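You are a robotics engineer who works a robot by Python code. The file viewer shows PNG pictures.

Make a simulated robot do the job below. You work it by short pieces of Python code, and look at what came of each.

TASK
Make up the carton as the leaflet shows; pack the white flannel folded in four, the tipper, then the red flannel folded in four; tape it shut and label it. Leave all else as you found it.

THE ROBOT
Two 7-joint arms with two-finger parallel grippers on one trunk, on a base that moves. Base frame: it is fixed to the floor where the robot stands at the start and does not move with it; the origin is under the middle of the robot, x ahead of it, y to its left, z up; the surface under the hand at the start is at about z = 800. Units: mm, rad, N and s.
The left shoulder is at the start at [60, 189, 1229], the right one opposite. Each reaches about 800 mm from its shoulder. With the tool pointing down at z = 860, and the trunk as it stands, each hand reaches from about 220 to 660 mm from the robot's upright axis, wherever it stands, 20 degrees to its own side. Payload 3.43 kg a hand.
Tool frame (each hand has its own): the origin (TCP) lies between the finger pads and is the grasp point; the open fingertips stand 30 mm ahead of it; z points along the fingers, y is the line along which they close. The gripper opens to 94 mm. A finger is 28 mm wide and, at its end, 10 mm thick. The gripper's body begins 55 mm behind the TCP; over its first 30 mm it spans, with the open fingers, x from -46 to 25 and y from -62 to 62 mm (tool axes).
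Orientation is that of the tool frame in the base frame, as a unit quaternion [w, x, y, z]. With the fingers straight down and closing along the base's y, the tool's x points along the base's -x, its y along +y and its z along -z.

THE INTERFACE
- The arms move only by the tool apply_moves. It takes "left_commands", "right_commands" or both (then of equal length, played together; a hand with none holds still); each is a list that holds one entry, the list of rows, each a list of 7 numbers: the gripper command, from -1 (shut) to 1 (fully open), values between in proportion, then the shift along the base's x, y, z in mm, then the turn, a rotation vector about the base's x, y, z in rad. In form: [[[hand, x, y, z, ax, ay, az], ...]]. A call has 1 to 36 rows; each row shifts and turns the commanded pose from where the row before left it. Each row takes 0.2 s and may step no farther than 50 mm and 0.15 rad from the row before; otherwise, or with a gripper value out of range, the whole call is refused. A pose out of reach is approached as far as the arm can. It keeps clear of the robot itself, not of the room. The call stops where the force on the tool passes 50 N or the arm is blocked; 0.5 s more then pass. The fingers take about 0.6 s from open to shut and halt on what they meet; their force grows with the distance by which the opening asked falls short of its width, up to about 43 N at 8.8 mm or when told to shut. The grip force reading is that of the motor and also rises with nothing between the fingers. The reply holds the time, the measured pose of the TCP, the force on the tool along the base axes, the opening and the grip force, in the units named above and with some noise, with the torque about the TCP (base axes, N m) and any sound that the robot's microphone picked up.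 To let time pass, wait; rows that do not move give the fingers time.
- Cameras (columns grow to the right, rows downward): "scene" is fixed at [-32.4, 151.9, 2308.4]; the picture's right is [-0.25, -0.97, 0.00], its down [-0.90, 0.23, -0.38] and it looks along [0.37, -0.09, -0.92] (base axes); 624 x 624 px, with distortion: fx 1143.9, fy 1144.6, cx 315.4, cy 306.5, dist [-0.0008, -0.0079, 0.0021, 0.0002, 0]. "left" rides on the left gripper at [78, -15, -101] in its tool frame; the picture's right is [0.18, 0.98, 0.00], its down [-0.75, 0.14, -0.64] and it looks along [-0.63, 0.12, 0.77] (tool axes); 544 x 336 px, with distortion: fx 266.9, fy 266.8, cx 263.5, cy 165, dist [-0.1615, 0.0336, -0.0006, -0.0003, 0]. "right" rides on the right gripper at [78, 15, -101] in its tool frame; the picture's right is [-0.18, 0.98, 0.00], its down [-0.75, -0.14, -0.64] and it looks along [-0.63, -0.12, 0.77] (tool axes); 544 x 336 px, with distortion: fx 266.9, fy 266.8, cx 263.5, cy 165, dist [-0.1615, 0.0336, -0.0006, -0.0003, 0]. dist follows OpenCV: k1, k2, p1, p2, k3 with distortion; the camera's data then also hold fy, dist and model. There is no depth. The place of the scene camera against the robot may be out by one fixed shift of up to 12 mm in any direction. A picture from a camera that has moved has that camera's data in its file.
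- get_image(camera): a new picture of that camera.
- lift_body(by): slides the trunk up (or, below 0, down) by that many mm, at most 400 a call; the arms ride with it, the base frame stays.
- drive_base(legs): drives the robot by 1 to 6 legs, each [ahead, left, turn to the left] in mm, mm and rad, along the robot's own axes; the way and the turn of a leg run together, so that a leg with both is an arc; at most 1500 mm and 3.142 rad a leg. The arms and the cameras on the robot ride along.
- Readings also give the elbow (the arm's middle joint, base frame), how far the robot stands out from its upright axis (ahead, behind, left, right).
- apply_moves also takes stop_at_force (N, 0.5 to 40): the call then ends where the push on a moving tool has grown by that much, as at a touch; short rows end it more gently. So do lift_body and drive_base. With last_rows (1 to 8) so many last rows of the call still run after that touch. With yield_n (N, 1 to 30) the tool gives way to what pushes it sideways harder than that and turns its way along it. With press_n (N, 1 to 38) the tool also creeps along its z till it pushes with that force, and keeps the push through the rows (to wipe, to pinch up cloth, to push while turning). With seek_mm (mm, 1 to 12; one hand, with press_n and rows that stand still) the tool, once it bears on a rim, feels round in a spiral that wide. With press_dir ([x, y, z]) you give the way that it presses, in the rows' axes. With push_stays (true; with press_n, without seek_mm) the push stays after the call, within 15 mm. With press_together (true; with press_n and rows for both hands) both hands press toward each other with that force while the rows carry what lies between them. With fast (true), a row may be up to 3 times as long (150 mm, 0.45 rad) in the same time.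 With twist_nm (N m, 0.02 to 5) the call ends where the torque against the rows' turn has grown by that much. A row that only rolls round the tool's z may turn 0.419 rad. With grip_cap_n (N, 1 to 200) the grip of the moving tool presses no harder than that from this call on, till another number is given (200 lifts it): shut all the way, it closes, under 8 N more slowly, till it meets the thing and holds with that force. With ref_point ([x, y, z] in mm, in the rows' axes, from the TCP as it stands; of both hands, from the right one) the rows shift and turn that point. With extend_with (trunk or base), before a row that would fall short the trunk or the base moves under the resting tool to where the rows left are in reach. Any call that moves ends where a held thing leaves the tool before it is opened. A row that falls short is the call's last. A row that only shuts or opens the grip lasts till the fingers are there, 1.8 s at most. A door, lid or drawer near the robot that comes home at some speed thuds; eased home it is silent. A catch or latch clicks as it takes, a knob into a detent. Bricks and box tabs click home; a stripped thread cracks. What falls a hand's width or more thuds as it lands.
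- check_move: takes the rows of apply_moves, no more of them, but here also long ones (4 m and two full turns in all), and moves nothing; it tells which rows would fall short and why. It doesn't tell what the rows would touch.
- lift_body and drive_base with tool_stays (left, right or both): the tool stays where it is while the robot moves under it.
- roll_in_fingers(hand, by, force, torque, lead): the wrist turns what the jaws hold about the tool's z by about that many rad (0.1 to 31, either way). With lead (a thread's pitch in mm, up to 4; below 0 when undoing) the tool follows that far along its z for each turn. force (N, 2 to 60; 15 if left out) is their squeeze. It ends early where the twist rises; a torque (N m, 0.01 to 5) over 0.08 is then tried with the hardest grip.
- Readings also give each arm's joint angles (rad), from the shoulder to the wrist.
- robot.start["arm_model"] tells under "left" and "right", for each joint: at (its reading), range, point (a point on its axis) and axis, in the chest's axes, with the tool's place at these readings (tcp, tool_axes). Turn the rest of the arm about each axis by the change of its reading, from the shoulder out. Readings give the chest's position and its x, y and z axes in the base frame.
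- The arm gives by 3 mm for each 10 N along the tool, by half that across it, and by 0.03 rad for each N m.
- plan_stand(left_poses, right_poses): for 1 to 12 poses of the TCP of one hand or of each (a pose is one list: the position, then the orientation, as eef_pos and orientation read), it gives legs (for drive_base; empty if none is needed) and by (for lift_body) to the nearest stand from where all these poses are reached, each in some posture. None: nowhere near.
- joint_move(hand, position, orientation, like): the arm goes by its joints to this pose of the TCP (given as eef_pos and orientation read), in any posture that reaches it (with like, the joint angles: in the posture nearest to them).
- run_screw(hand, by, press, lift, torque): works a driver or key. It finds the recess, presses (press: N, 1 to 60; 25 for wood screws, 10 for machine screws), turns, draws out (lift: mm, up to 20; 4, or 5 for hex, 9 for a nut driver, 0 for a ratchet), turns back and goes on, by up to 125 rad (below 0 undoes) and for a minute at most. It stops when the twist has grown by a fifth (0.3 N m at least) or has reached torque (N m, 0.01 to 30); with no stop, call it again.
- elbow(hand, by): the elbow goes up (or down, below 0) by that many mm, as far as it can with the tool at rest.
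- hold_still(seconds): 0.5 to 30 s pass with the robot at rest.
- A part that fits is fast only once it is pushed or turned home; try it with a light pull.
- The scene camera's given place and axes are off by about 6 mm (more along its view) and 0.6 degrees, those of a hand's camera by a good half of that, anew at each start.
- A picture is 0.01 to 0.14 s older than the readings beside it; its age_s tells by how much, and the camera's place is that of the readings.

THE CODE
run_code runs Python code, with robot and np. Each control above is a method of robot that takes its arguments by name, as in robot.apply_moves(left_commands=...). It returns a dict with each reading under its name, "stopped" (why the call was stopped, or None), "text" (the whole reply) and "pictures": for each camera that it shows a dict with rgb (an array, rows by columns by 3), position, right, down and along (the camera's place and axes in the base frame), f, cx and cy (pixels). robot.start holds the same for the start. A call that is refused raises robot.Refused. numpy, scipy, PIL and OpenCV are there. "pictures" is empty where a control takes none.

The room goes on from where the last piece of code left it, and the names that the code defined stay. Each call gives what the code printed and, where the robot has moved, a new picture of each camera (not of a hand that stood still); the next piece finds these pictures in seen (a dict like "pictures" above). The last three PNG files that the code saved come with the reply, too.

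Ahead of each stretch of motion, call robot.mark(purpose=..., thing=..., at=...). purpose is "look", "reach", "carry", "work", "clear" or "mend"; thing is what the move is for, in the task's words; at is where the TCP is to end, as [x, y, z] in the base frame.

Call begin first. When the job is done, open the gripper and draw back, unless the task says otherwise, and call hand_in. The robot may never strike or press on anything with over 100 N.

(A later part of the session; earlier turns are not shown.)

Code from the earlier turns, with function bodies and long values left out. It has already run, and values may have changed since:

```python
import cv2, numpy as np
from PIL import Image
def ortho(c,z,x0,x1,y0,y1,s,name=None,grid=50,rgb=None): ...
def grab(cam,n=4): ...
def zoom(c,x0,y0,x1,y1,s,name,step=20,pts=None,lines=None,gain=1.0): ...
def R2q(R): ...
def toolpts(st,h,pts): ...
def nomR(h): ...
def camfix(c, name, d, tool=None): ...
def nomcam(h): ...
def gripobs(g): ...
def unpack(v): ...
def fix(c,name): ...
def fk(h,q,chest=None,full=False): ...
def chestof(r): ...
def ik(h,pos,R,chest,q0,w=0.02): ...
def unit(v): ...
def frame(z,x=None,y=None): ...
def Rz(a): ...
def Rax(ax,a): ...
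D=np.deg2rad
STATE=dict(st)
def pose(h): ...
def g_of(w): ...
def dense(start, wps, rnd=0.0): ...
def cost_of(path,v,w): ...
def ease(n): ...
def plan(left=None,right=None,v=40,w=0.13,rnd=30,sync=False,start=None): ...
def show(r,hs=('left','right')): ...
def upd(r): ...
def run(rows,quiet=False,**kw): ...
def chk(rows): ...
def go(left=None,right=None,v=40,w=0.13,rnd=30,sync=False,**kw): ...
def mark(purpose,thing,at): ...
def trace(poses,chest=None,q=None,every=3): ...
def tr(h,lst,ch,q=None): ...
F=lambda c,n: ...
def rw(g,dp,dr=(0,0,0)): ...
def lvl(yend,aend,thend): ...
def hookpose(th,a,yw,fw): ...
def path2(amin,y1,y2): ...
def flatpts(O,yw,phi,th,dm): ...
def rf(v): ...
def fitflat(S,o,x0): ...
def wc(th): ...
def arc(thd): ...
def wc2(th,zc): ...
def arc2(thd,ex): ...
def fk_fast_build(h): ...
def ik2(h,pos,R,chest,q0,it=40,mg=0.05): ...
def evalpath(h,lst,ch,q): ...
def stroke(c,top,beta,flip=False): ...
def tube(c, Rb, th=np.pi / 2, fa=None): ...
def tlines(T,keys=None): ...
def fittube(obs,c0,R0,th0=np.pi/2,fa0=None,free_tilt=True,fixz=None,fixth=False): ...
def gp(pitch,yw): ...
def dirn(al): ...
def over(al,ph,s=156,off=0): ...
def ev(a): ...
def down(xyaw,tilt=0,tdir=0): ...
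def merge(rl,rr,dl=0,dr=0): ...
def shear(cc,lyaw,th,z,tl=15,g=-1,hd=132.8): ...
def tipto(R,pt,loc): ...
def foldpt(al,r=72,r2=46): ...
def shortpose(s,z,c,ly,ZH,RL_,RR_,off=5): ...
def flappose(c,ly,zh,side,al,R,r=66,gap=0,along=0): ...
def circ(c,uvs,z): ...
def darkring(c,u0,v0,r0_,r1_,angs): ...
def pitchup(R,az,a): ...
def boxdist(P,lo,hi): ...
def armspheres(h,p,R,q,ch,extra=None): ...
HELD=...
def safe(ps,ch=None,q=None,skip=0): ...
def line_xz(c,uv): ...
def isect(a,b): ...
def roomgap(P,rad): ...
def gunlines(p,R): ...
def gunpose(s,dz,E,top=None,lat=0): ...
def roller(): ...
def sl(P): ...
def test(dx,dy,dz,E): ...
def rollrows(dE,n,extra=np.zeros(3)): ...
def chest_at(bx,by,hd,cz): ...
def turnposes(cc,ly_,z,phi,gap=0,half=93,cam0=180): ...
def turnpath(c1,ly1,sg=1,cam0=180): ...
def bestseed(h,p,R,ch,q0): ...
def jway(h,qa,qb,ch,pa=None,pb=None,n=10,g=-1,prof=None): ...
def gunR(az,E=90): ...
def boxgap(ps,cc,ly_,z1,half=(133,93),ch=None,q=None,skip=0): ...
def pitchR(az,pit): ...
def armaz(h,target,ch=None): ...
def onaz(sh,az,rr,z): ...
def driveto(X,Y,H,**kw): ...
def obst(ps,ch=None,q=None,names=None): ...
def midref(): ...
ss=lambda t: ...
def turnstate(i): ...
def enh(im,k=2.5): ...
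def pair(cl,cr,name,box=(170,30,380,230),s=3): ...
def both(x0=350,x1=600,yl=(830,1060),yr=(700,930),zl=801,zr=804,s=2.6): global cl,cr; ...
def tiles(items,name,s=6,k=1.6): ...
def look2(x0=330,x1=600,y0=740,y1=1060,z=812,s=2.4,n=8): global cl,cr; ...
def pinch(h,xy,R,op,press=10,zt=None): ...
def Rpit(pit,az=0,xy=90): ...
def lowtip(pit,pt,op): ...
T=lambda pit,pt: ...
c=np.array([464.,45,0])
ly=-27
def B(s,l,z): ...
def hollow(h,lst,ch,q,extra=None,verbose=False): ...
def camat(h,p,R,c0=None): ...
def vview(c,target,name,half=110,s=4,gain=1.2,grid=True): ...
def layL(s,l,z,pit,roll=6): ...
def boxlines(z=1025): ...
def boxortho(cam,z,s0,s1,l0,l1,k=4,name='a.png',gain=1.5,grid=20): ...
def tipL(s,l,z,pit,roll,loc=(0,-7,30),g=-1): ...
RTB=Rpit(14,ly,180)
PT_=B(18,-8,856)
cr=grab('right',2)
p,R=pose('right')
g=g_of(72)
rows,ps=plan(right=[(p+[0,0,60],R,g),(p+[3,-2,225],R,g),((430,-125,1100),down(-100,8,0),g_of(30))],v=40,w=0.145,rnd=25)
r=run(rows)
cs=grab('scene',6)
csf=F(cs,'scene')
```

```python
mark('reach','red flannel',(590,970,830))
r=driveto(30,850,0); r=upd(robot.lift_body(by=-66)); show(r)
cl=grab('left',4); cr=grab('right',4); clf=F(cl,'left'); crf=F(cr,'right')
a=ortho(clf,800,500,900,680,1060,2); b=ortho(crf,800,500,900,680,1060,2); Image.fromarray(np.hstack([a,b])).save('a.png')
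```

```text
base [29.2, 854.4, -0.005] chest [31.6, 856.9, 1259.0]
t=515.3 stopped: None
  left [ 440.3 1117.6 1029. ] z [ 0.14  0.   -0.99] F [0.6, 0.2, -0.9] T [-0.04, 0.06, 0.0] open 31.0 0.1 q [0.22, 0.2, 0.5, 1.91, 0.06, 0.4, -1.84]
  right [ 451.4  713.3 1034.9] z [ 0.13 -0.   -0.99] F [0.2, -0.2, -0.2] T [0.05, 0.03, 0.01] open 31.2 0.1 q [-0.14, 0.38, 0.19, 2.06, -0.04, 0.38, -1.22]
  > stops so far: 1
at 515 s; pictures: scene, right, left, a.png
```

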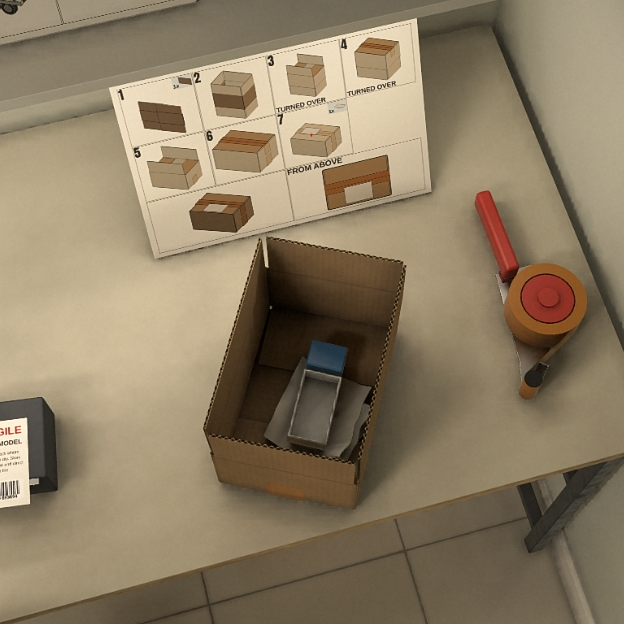

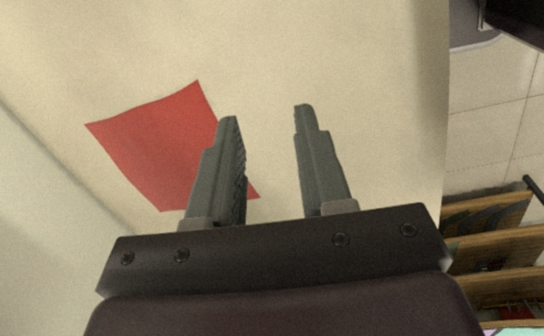

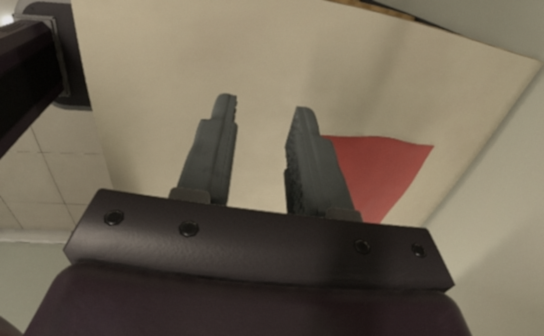

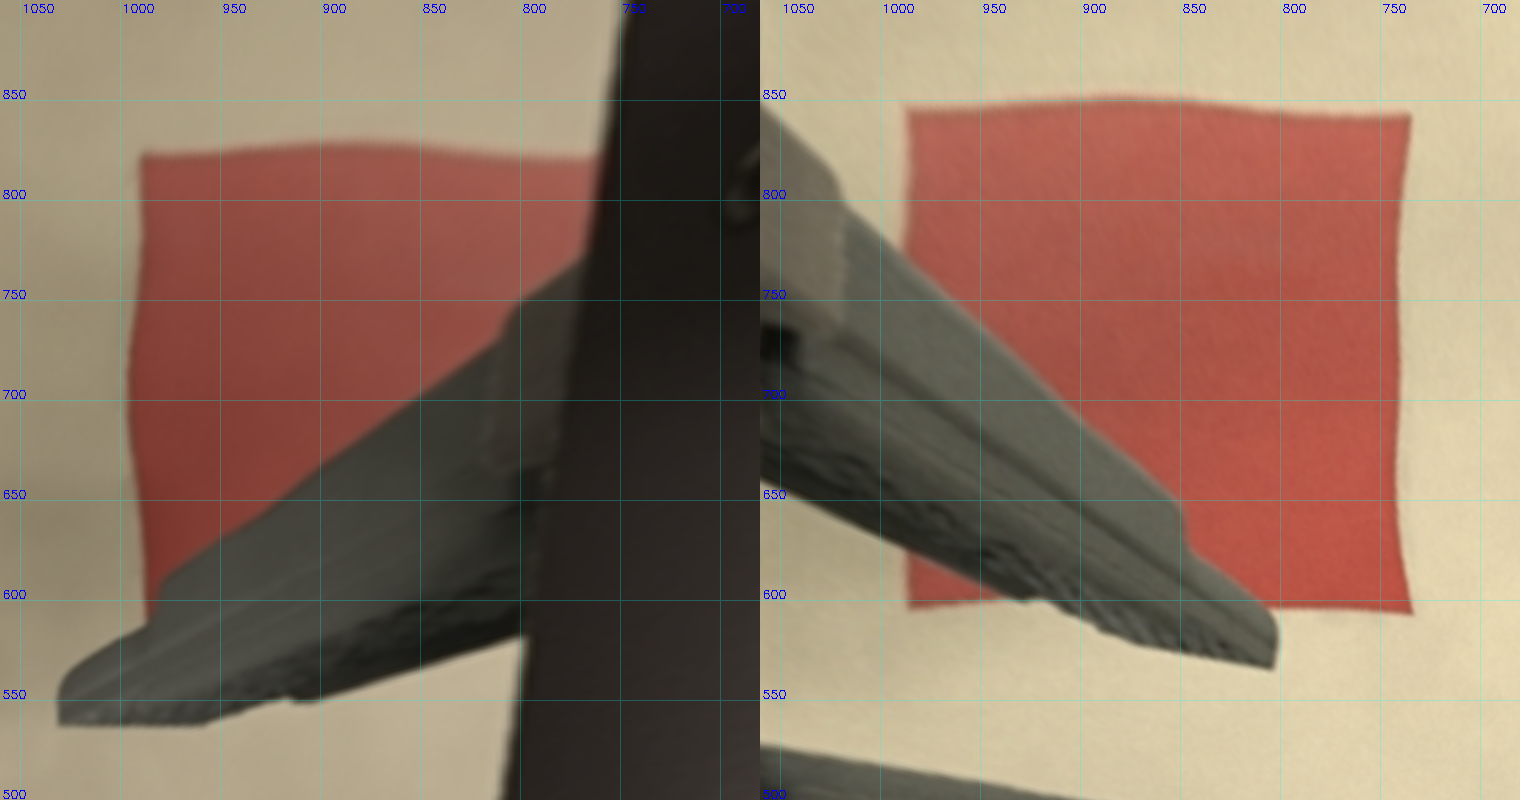

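```python
RL_=down(90,2.5,0); RR_=down(-90,2.5,0); g=g_of(30)
mark('reach','red flannel',(588,972,828))
rows,ps=plan(left=[((570,985,900),RL_,g),(tipto(RL_,(588,972,828),[0,0,30]),RL_,g)],right=[((580,745,905),RR_,g),(tipto(RR_,(597,750,833),[0,0,30]),RR_,g)],v=38); safe(ps); chk(rows); r=run(rows)
def viewc(name='a.png',zl=798,zr=803,half=60,k=5,ctr=None):
    global cl,cr,clf,crf
    cl=grab('left',3); cr=grab('right',3); clf=F(cl,'left'); crf=F(cr,'right'); out=[]
    for h,cc_,z in(('left',clf,zl),('right',crf,zr)):
        p,R=pose(h); t=p+30*R[:,2] if ctr is None else ctr[h]; x,y=round(t[0]/10)*10,round(t[1]/10)*10
        out.append(ortho(cc_,z,x-half,x+half,y-half,y+half,k,grid=10 if half<=60 else 20))
    Image.fromarray(np.hstack(out)).save(name)
viewc()
```

```text
gaps {('left', 'table'): (24, 8), ('right', 'table'): (29, 8)}
9 rows: every row is in reach
t=517.5 stopped: None
  left [586.3 972.3 858.3] z [ 0.04  0.   -1.  ] F [0.1, 0.5, 0.2] T [-0.07, 0.03, 0.0] open 31.0 0.0 q [-0.15, 1.07, 0.34, 1.1, -0.01, 0.59, -1.41]
  right [595.9 750.  861.8] z [ 0.04  0.01 -1.  ] F [0.2, -0.4, 0.1] T [0.06, 0.04, 0.01] open 31.2 0.1 q [-0.16, 1.2, 0.09, 1.2, -0.0, 0.61, -1.4]
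  > left joints allow a turn about the tool's z of: [1.571, -4.363]
  > right joints allow a turn about the tool's z of: [4.363, -1.571]
  > stops so far: 1
at 517 s; pictures: scene, right, left, a.png
```

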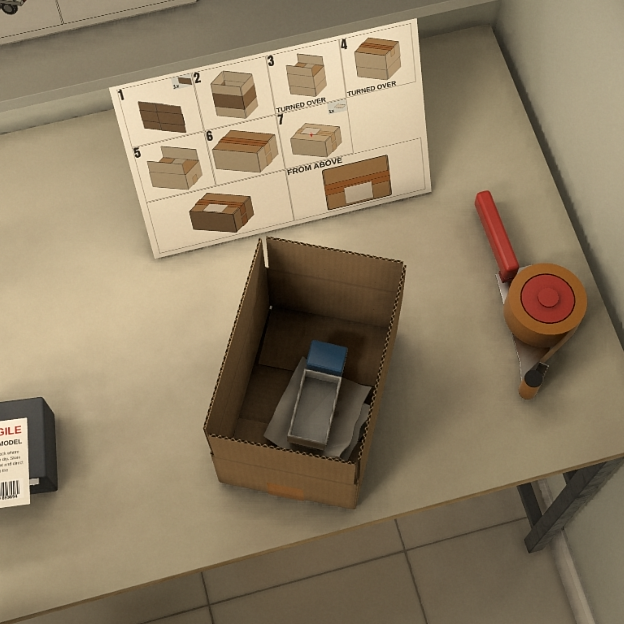

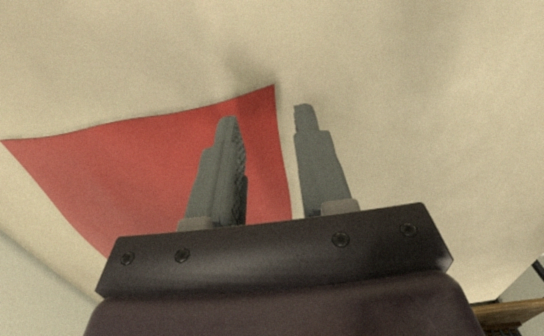

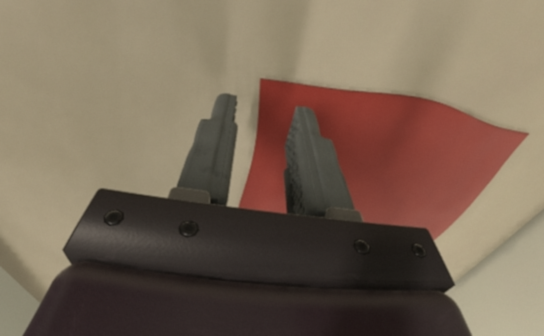

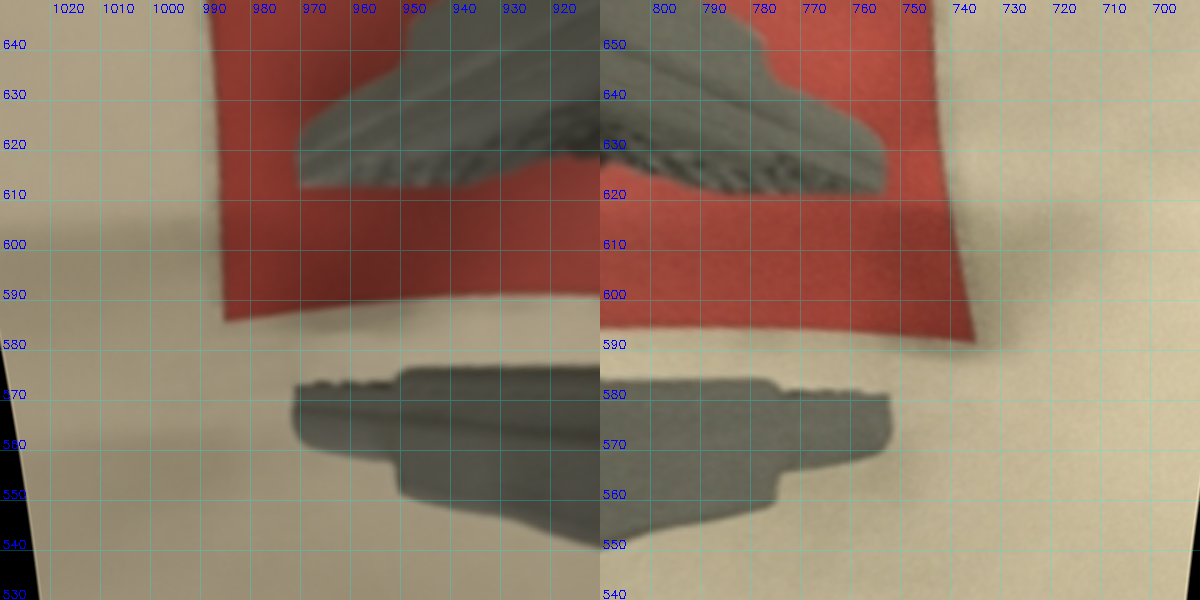

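```python
mark('reach','red flannel',(595,971,828))
rows,ps=plan(left=[(tipto(RL_,(596,971,816),[0,0,30]),RL_,g),(tipto(RL_,(596,971,803),[0,0,30]),RL_,g)],right=[(tipto(RR_,(601.5,750,820),[0,0,30]),RR_,g),(tipto(RR_,(601.5,750,807),[0,0,30]),RR_,g)],v=14,rnd=5)
r=run(rows,grip_cap_n=200)
r=run({'left':[rw(g,[0,0,0])]*7,'right':[rw(g,[0,0,0])]*7},press_n=7.5)
```

```text
t=518.6 stopped: None
  left [595.1 971.1 833. ] z [ 0.04  0.   -1.  ] F [0.2, 0.5, -0.2] T [-0.07, 0.04, 0.01] open 31.0 0.1 q [-0.15, 1.18, 0.31, 1.01, -0.01, 0.6, -1.41]
  right [600.1 750.1 837.2] z [ 0.04 -0.01 -1.  ] F [0.0, -0.3, 0.0] T [0.03, -0.01, 0.02] open 31.2 0.1 q [-0.17, 1.28, 0.08, 1.13, -0.02, 0.61, -1.39]
  > left joints allow a turn about the tool's z of: [1.571, -4.363]
  > right joints allow a turn about the tool's z of: [4.363, -1.571]
  > stops so far: 1
t=520.1 stopped: None
  left [595.1 970.2 826.5] z [ 0.04  0.   -1.  ] F [-1.4, 0.7, 7.4] T [-0.05, 0.3, 0.02] open 31.0 0.4 q [-0.15, 1.21, 0.3, 0.98, -0.01, 0.62, -1.41]
  right [600.3 749.7 834.8] z [ 0.04 -0.01 -1.  ] F [-0.5, -1.3, 6.1] T [0.05, 0.16, 0.06] open 31.2 0.1 q [-0.17, 1.3, 0.08, 1.11, -0.02, 0.62, -1.39]
  > left joints allow a turn about the tool's z of: [1.571, -4.363]
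  > right joints allow a turn about the tool's z of: [4.363, -1.571]
  > stops so far: 1
at 520 s; pictures: scene, right, left
```

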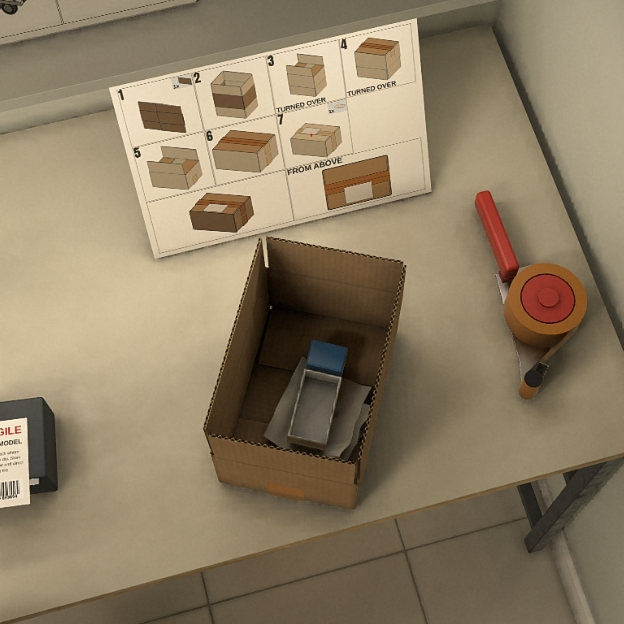

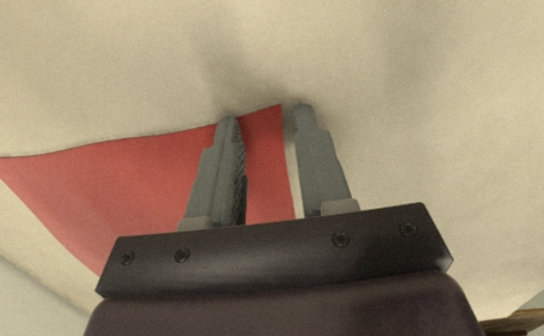

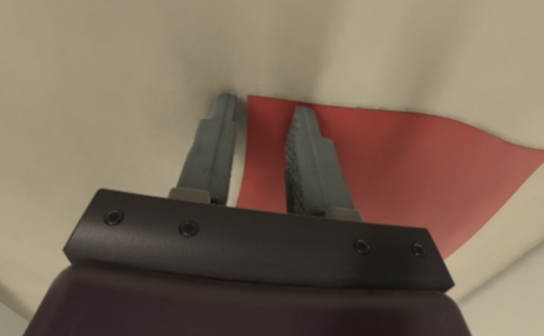

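```python
r=run({'left':[rw(-1,[0,0,0])]*3,'right':[rw(-1,[0,0,0])]*3},press_n=7.5)
mark('work','red flannel',(400,971,850))
pl,Rl=pose('left'); pr,Rr=pose('right')
r=go(left=[(pl+[-12,0,26],Rl,-1)],right=[(pr+[-12,0,24],Rr,-1)],v=14,sync=True)
cl=grab('left',3); cr=grab('right',3); pair(cl,cr,'a.png',box=(190,50,350,210),s=4)
```

```text
t=521.1 stopped: None
  left [596.5 970.2 826.8] z [ 0.05 -0.   -1.  ] F [-1.0, -1.1, 6.6] T [-0.18, 0.04, -0.01] open 1.5 43.2 q [-0.15, 1.2, 0.3, 0.99, -0.01, 0.6, -1.42]
  right [600.8 749.6 835.6] z [ 0.04 -0.   -1.  ] F [0.2, 0.2, 8.1] T [0.13, 0.03, 0.01] open 0.8 42.8 q [-0.16, 1.3, 0.08, 1.11, -0.01, 0.61, -1.4]
  > left joints allow a turn about the tool's z of: [1.571, -4.363]
  > right joints allow a turn about the tool's z of: [4.363, -1.571]
  > stops so far: 1
t=522.2 stopped: None
  left [583.5 970.4 849. ] z [ 0.05 -0.   -1.  ] F [0.8, 0.4, -0.4] T [-0.1, 0.13, 0.0] open 1.2 42.7 q [-0.15, 1.08, 0.35, 1.1, -0.01, 0.56, -1.41]
  right [588.4 749.5 856.6] z [ 0.04 -0.01 -1.  ] F [0.3, -0.2, -0.3] T [0.06, 0.03, 0.02] open 0.8 42.6 q [-0.17, 1.18, 0.11, 1.23, -0.02, 0.58, -1.39]
  > left joints allow a turn about the tool's z of: [1.571, -4.363]
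  > right joints allow a turn about the tool's z of: [4.363, -1.571]
  > stops so far: 1
at 522 s; pictures: scene, right, left, a.png
```

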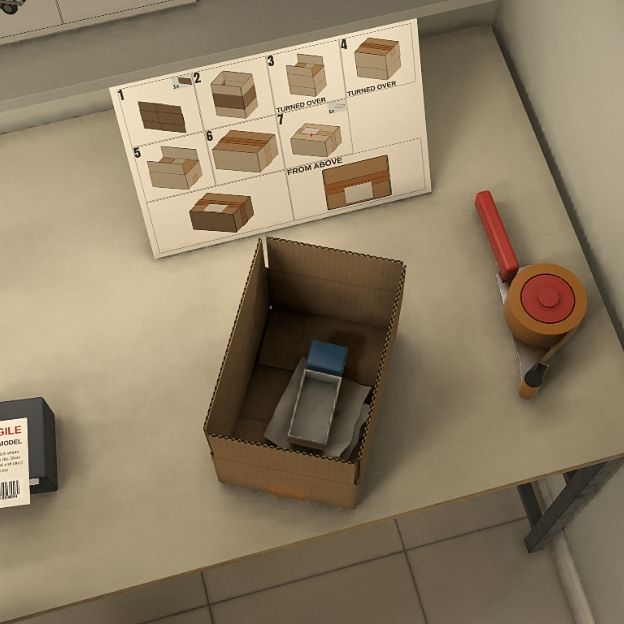

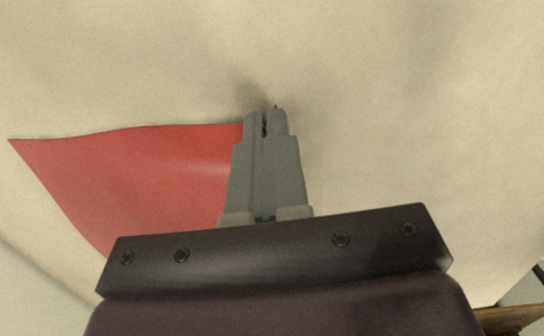

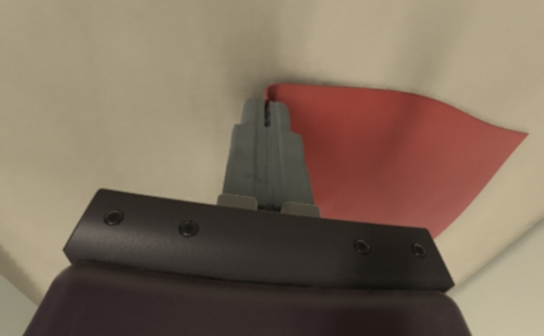

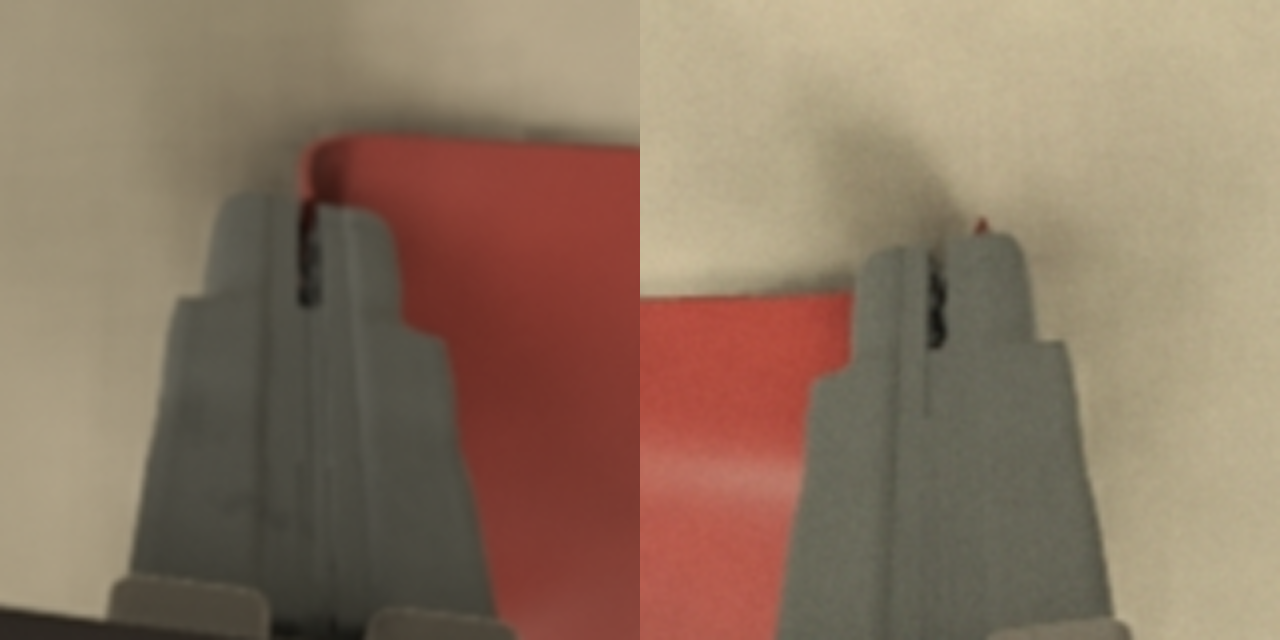

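```python
pl,Rl=pose('left'); pr,Rr=pose('right')
r=go(left=[(pl+[-50,-1,0],Rl,-1)],right=[(pr+[-50,1,0],Rr,-1)],v=20,sync=True)
viewc(half=140,k=2.5,ctr={'left':(660,900),'right':(660,830)})
pair(cl,cr,'b.png',box=(190,50,350,210),s=4)
```

```text
t=523.5 stopped: None
  left [533.6 969.5 849.5] z [ 0.04  0.   -1.  ] F [0.3, 0.2, -0.1] T [-0.04, 0.05, 0.0] open 1.2 43.0 q [-0.17, 0.92, 0.47, 1.3, -0.02, 0.41, -1.38]
  right [538.5 750.8 856.3] z [ 0.04 -0.01 -1.  ] F [0.1, -0.4, -0.1] T [0.07, 0.01, 0.02] open 0.8 43.4 q [-0.19, 1.04, 0.21, 1.44, -0.04, 0.4, -1.35]
  > left joints allow a turn about the tool's z of: [1.571, -4.363]
  > right joints allow a turn about the tool's z of: [4.363, -1.571]
  > stops so far: 1
at 524 s; pictures: scene, right, left, a.png, b.png
```

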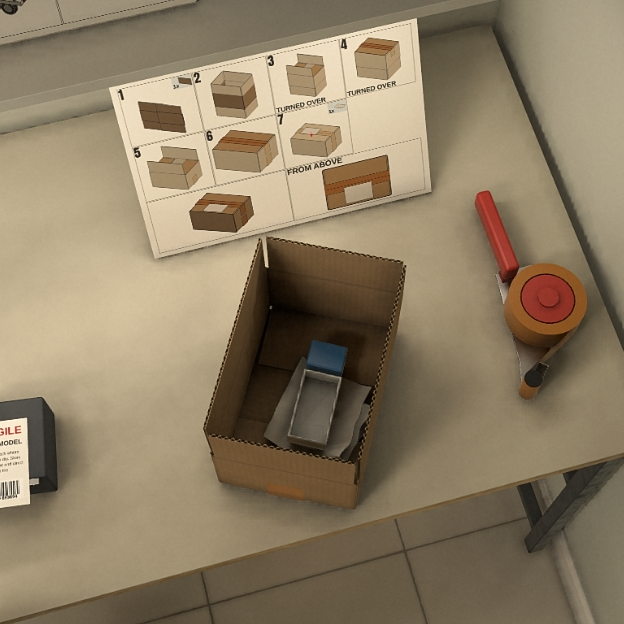

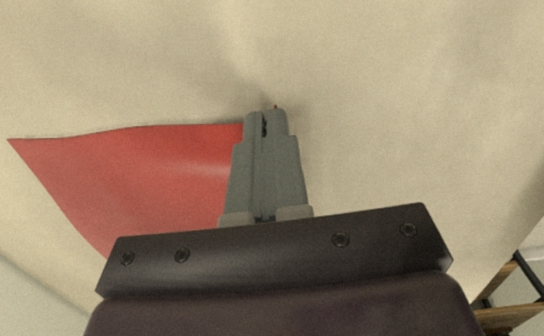

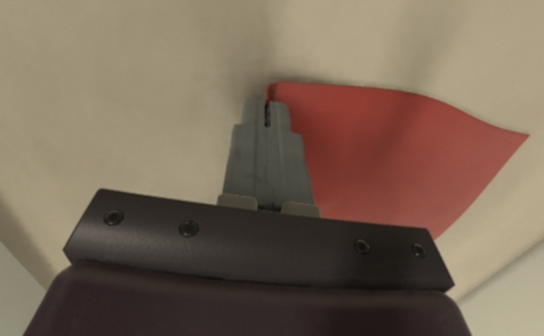

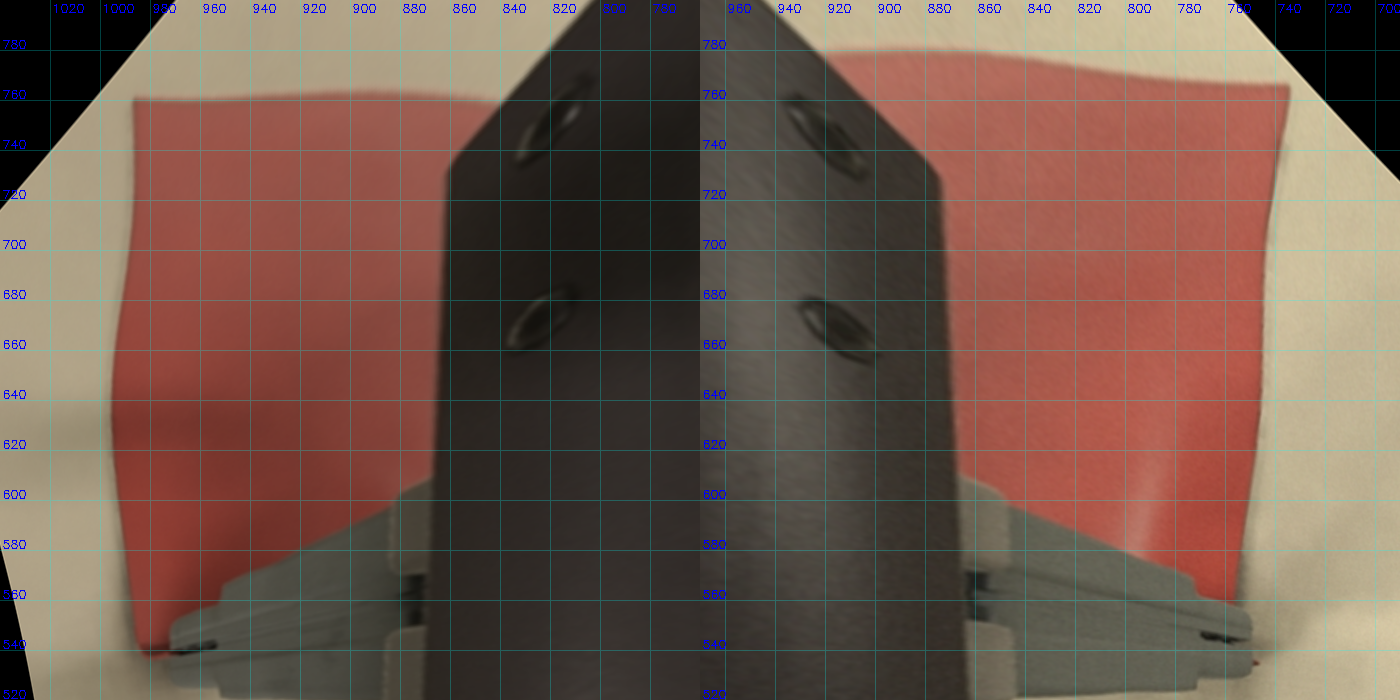

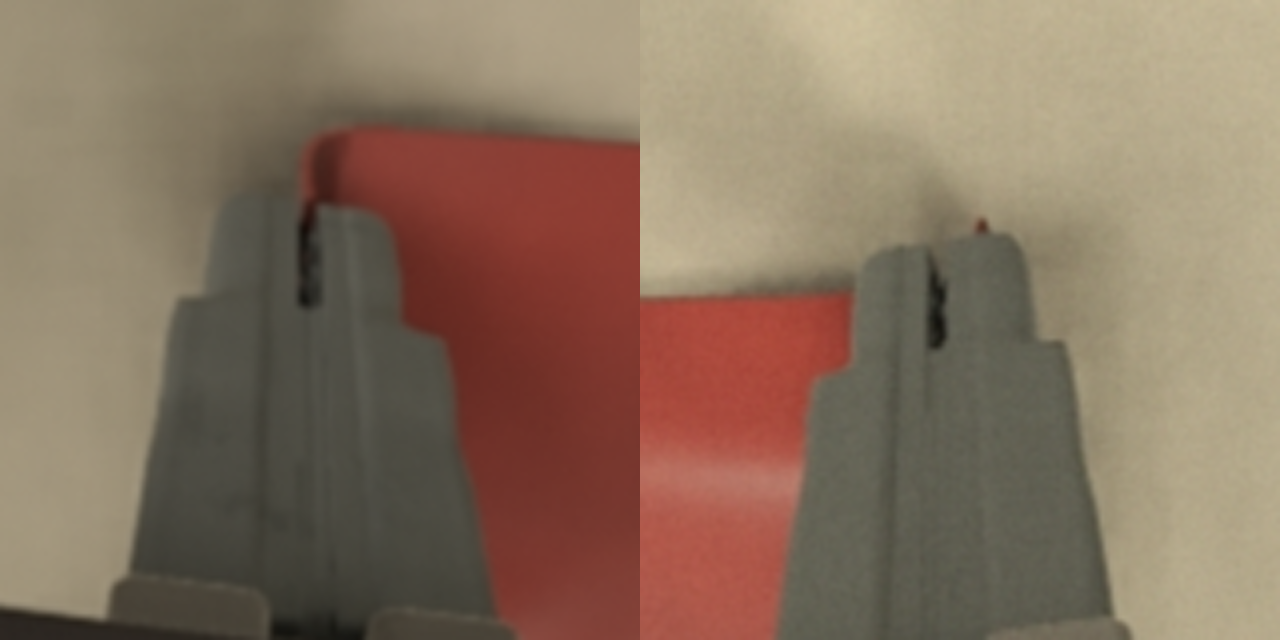

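```python
mark('work','red flannel',(340,969,849))
pl,Rl=pose('left'); pr,Rr=pose('right')
rows,ps=plan(left=[(pl+[-90,0,0],Rl,-1)],right=[(pr+[-90,0,0],Rr,-1)],v=24,sync=True); chk(rows); r=run(rows,quiet=True)
r=upd(robot.drive_base(legs=[[-105,0,0]])); show(r); print(r['robot x, y, heading'],r['chest position'])
viewc(half=140,k=2.5,ctr={'left':(460,900),'right':(460,830)})
```

```text
5 rows: every row is in reach
t=527.0 stopped: None
  left [339.2 970.5 849.4] z [ 0.04  0.   -1.  ] F [0.4, 0.5, -0.4] T [-0.1, 0.08, 0.0] open 1.2 43.0 q [-0.22, 0.71, 0.65, 1.6, -0.08, 0.15, -1.28]
  right [343.1 750.9 856.4] z [ 0.04 -0.   -1.  ] F [0.1, -0.3, 0.0] T [0.06, 0.01, 0.01] open 0.8 43.0 q [-0.24, 0.83, 0.38, 1.76, -0.09, 0.12, -1.25]
  > stops so far: 1
[-72.8, 856.7, -0.005] [-72.8, 857.9, 1193.2]
at 527 s; pictures: scene, right, left, a.png
```

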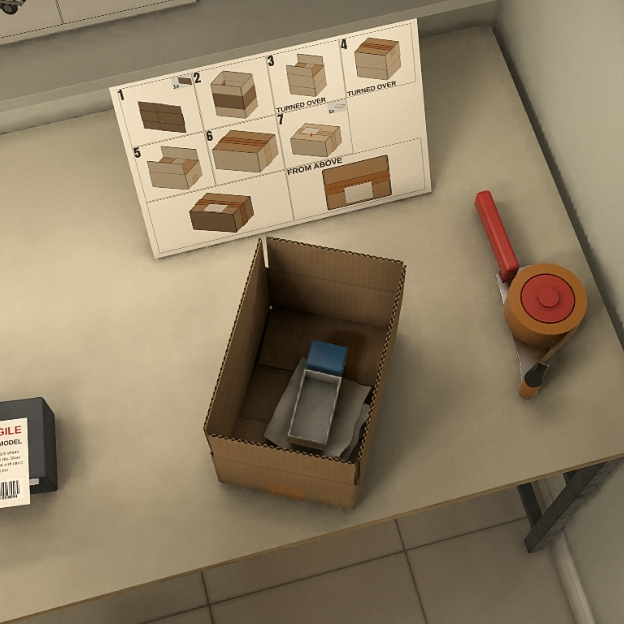

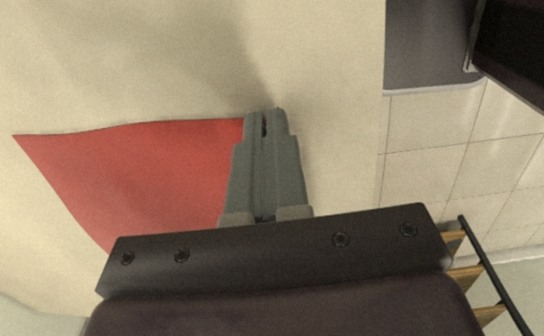

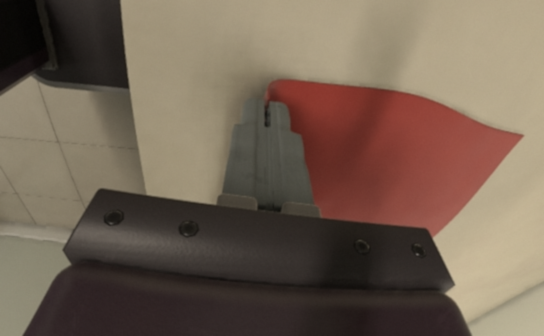

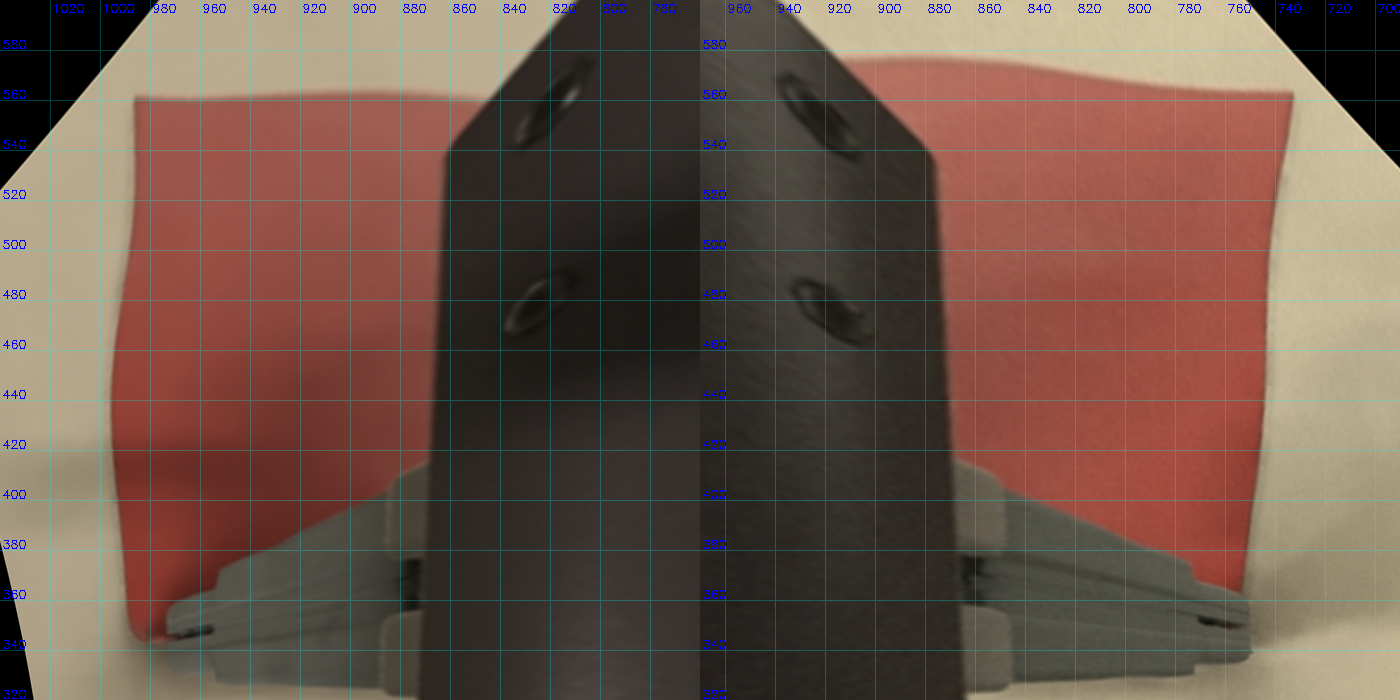

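```python
arc=[(372,56),(408,77),(445,82),(485,68),(515,42),(535,17)]
mark('work','red flannel',(535,970,845))
wl=[(tipto(RL_,(x,970,798+h),[0,0,30]),RL_,-1) for x,h in arc]; wr=[(tipto(RR_,(x+2,750.5,804+h),[0,0,30]),RR_,-1) for x,h in arc]
rows,ps=plan(left=wl,right=wr,v=20,sync=True); chk(rows); r=run(rows)
viewc(half=100,k=3.5,ctr={'left':(500,930),'right':(500,800)})
```

```text
13 rows: every row is in reach
t=530.1 stopped: None
  left [532.9 969.9 845.3] z [ 0.04  0.   -1.  ] F [0.6, 0.5, -0.1] T [-0.1, 0.1, 0.0] open 1.2 42.8 q [-0.14, 1.34, 0.17, 0.78, -0.01, 0.8, -1.42]
  right [535.4 750.9 851. ] z [ 0.04  0.   -1.  ] F [0.1, -0.2, 0.1] T [0.05, 0.01, 0.03] open 0.8 42.4 q [-0.15, 1.41, 0.0, 0.88, -0.0, 0.81, -1.42]
  > left joints allow a turn about the tool's z of: [1.571, -4.363]
  > right joints allow a turn about the tool's z of: [4.363, -1.571]
  > stops so far: 1
at 530 s; pictures: scene, right, left, a.png
```

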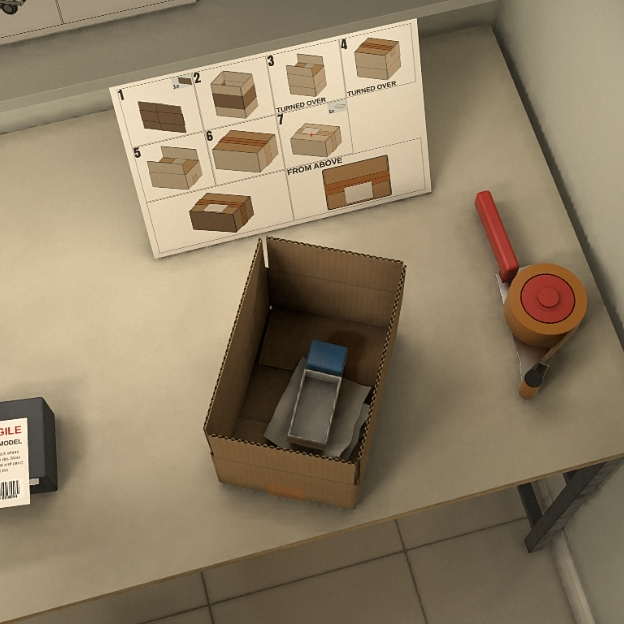

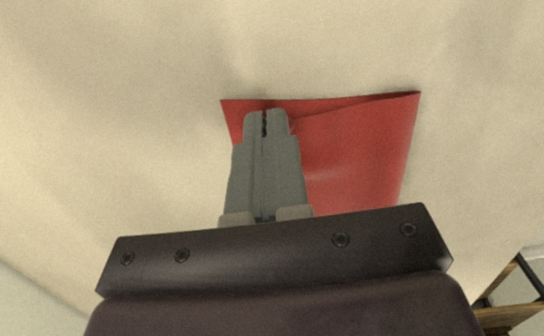

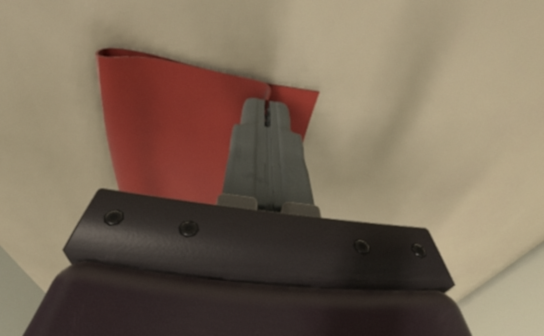

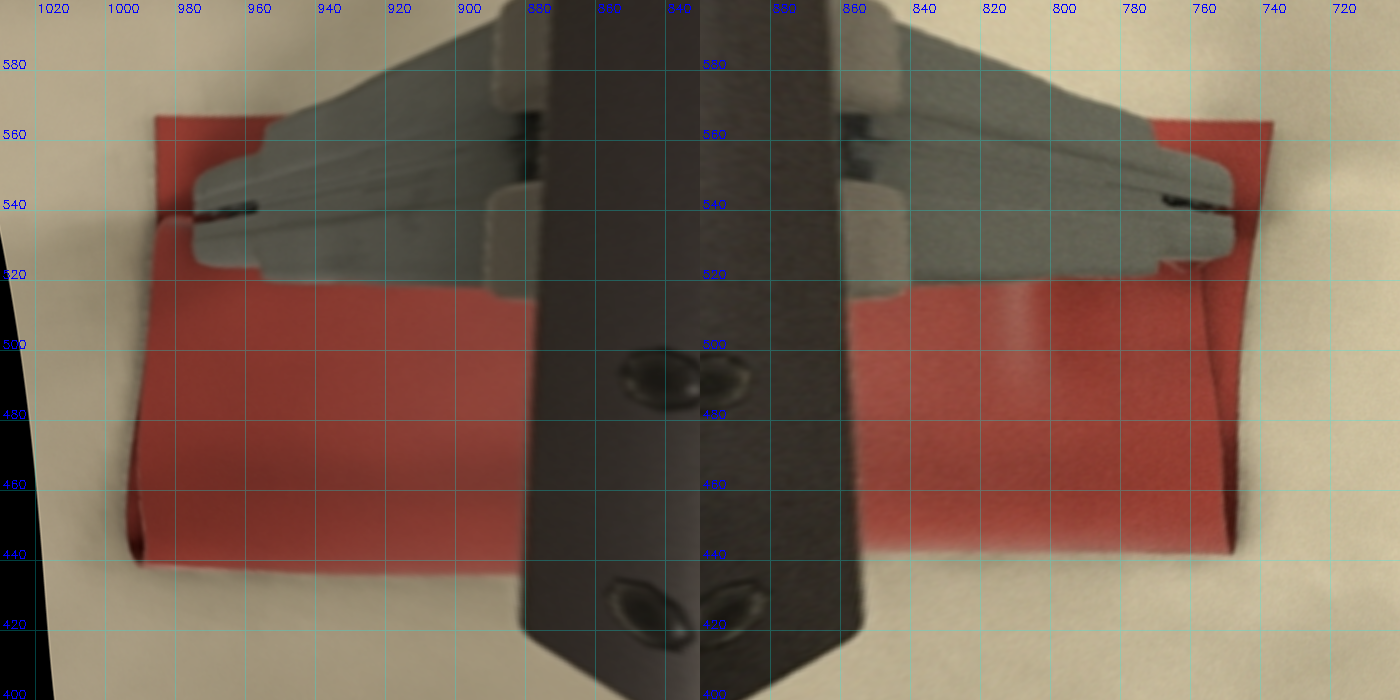

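```python
RL0=down(90); RR0=down(-90); g=g_of(30)
T=lambda R,x,y,z:tipto(R,(x,y,z),[0,0,30])
r=go(left=[(T(RL0,549,970,811),RL0,-1)],right=[(T(RR0,546,750,817),RR0,-1)],v=10,sync=True,quiet=True)
mark('clear','red flannel',(560,975,900))
rows,ps=plan(left=[(T(RL0,580,970,812),RL0,g),(T(RL0,584,972,835),RL0,g),(T(RL_,565,978,880),RL_,g)],right=[(T(RR0,577,748,818),RR0,g),(T(RR0,582,745,842),RR0,g),(T(RR_,560,735,890),RR_,g)],v=16,sync=True,start={h:(*pose(h),g) for h in('left','right')})
rows={h:[rw(g,[0,0,0])]*2+rows[h] for h in rows}; chk(rows); r=run(rows)
viewc(half=100,k=3.5,ctr={'left':(500,930),'right':(500,800)})
```

```text
11 rows: left hand would fall short: row 3, 4, 5 (row 3: joint 6 at its end (1 is at the shoulder); short by 7.0 mm and 0.0 rad; no clear posture reaches the last pose from here; it does with the base 100.0 mm ahead and 0.0 to the left; it does with the tool turned by [0.192, -0.192, 0.017] rad about the base axes; with extend_with the robot looks for a place from which the rows are in reach)
right hand would fall short: row 3, 4, 5 (row 3: joint 6 at its end (1 is at the shoulder); short by 7.0 mm and 0.0 rad; the last pose is in reach with the trunk moved by 50.0 mm; with extend_with the robot looks for a place from which the rows are in reach)
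t=533.2 stopped: None
  left [547.1 969.9 842. ] z [ 0.01  0.   -1.  ] F [0.5, 0.3, 0.1] T [-0.05, 0.06, 0.01] open 30.2 0.0 q [-0.13, 1.54, -0.03, 0.65, -0.0, 0.96, -1.43]
  right [544.2 749.8 847.3] z [ 0.01 -0.   -1.  ] F [0.0, -0.4, -0.1] T [0.04, 0.01, 0.02] open 30.0 0.0 q [-0.15, 1.53, -0.06, 0.72, -0.0, 0.95, -1.42]
  > left hand out of reach, approached as far as the arm can: row 3 (row 3: joint 6 at its end (1 is at the shoulder); short by 7.0 mm and 0.0 rad)
  > right hand out of reach, approached as far as the arm can: row 3 (row 3: joint 6 at its end (1 is at the shoulder); short by 7.0 mm and 0.0 rad)
  > left joints allow a turn about the tool's z of: [1.571, -4.363]
  > right joints allow a turn about the tool's z of: [4.363, -1.571]
  > stops so far: 1
at 533 s; pictures: scene, right, left, a.png
```

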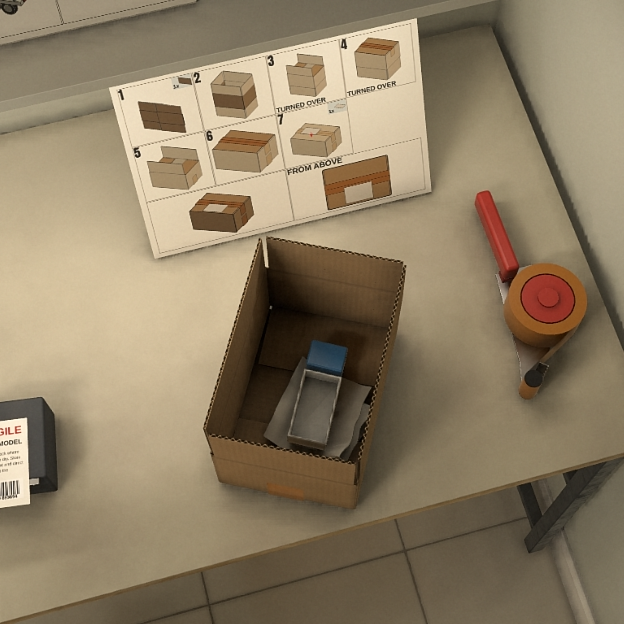

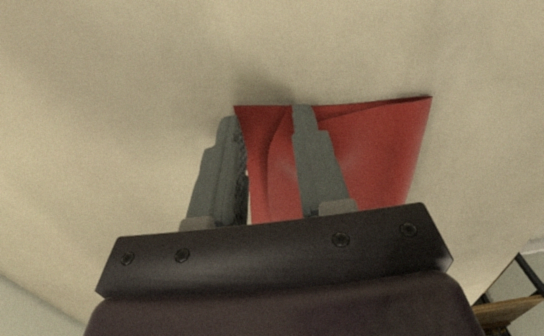

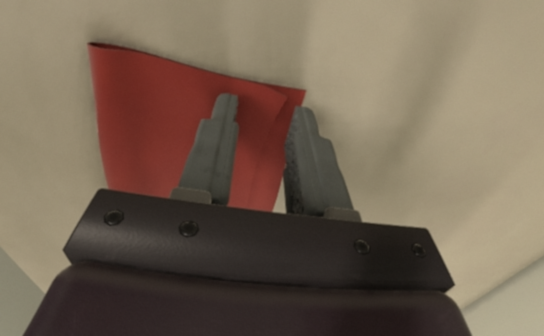

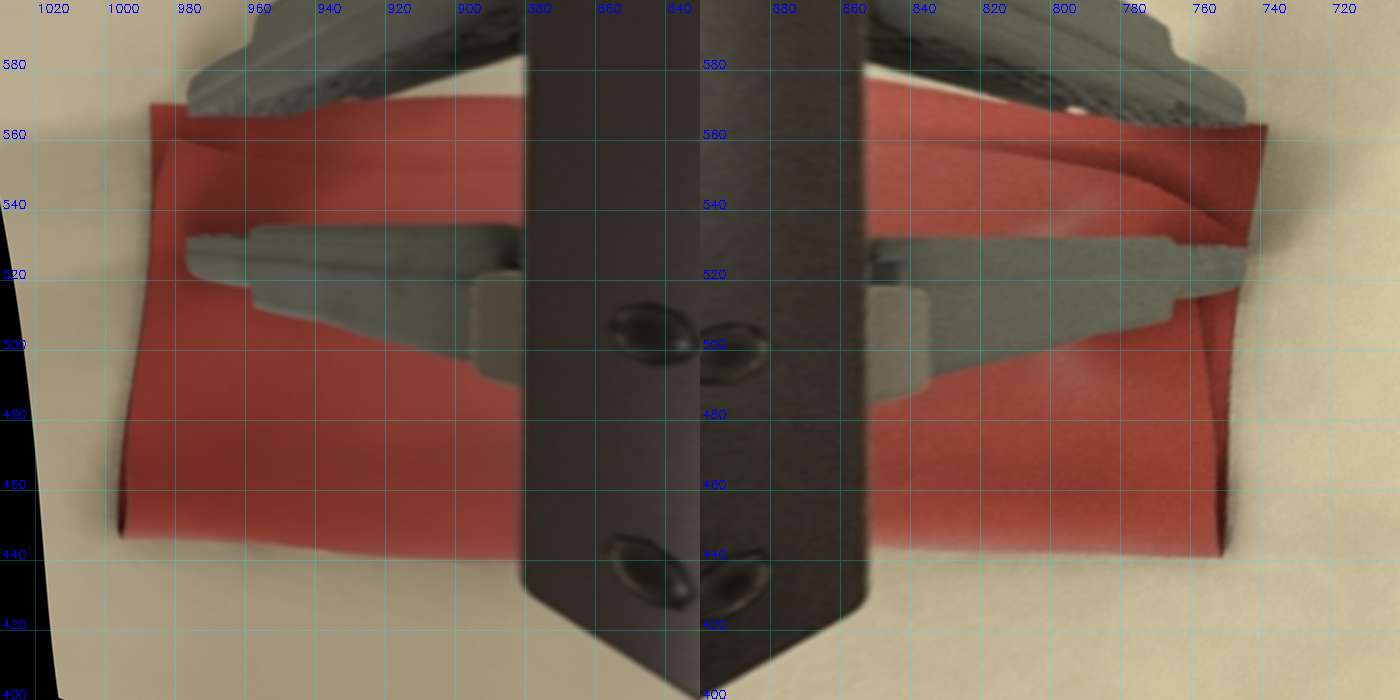

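```python
RLp=down(90,8,0); RRp=down(-90,8,0)
rows,ps=plan(left=[(T(RLp,552,972,835),RLp,g),(T(RLp,535,975,875),RLp,g)],right=[(T(RRp,556,748,826),RRp,g),(T(RRp,550,748,862),RRp,g)],v=18,sync=True)
ck=chk(rows)
if 'every row' in ck['text'] and 'short' not in ck['text']: r=run(rows)
viewc(half=100,k=3.5,ctr={'left':(500,930),'right':(500,800)})
zoom(cr,190,60,330,170,7,'b.png',gain=1.4)
```

```text
5 rows: every row is in reach
t=534.9 stopped: None
  left [530.5 975.  904.4] z [ 0.14  0.   -0.99] F [0.5, 0.1, -0.2] T [-0.02, 0.07, 0.0] open 30.2 0.1 q [-0.14, 1.1, 0.17, 1.1, -0.04, 0.62, -1.4]
  right [545.7 747.9 891.4] z [ 0.14 -0.   -0.99] F [0.4, -0.4, -0.1] T [0.06, 0.06, 0.02] open 30.0 0.0 q [-0.15, 1.25, 0.05, 1.01, -0.04, 0.69, -1.4]
  > left joints allow a turn about the tool's z of: [1.571, -4.363]
  > right joints allow a turn about the tool's z of: [4.363, -1.571]
  > stops so far: 1
at 535 s; pictures: scene, right, left, a.png, b.png
```

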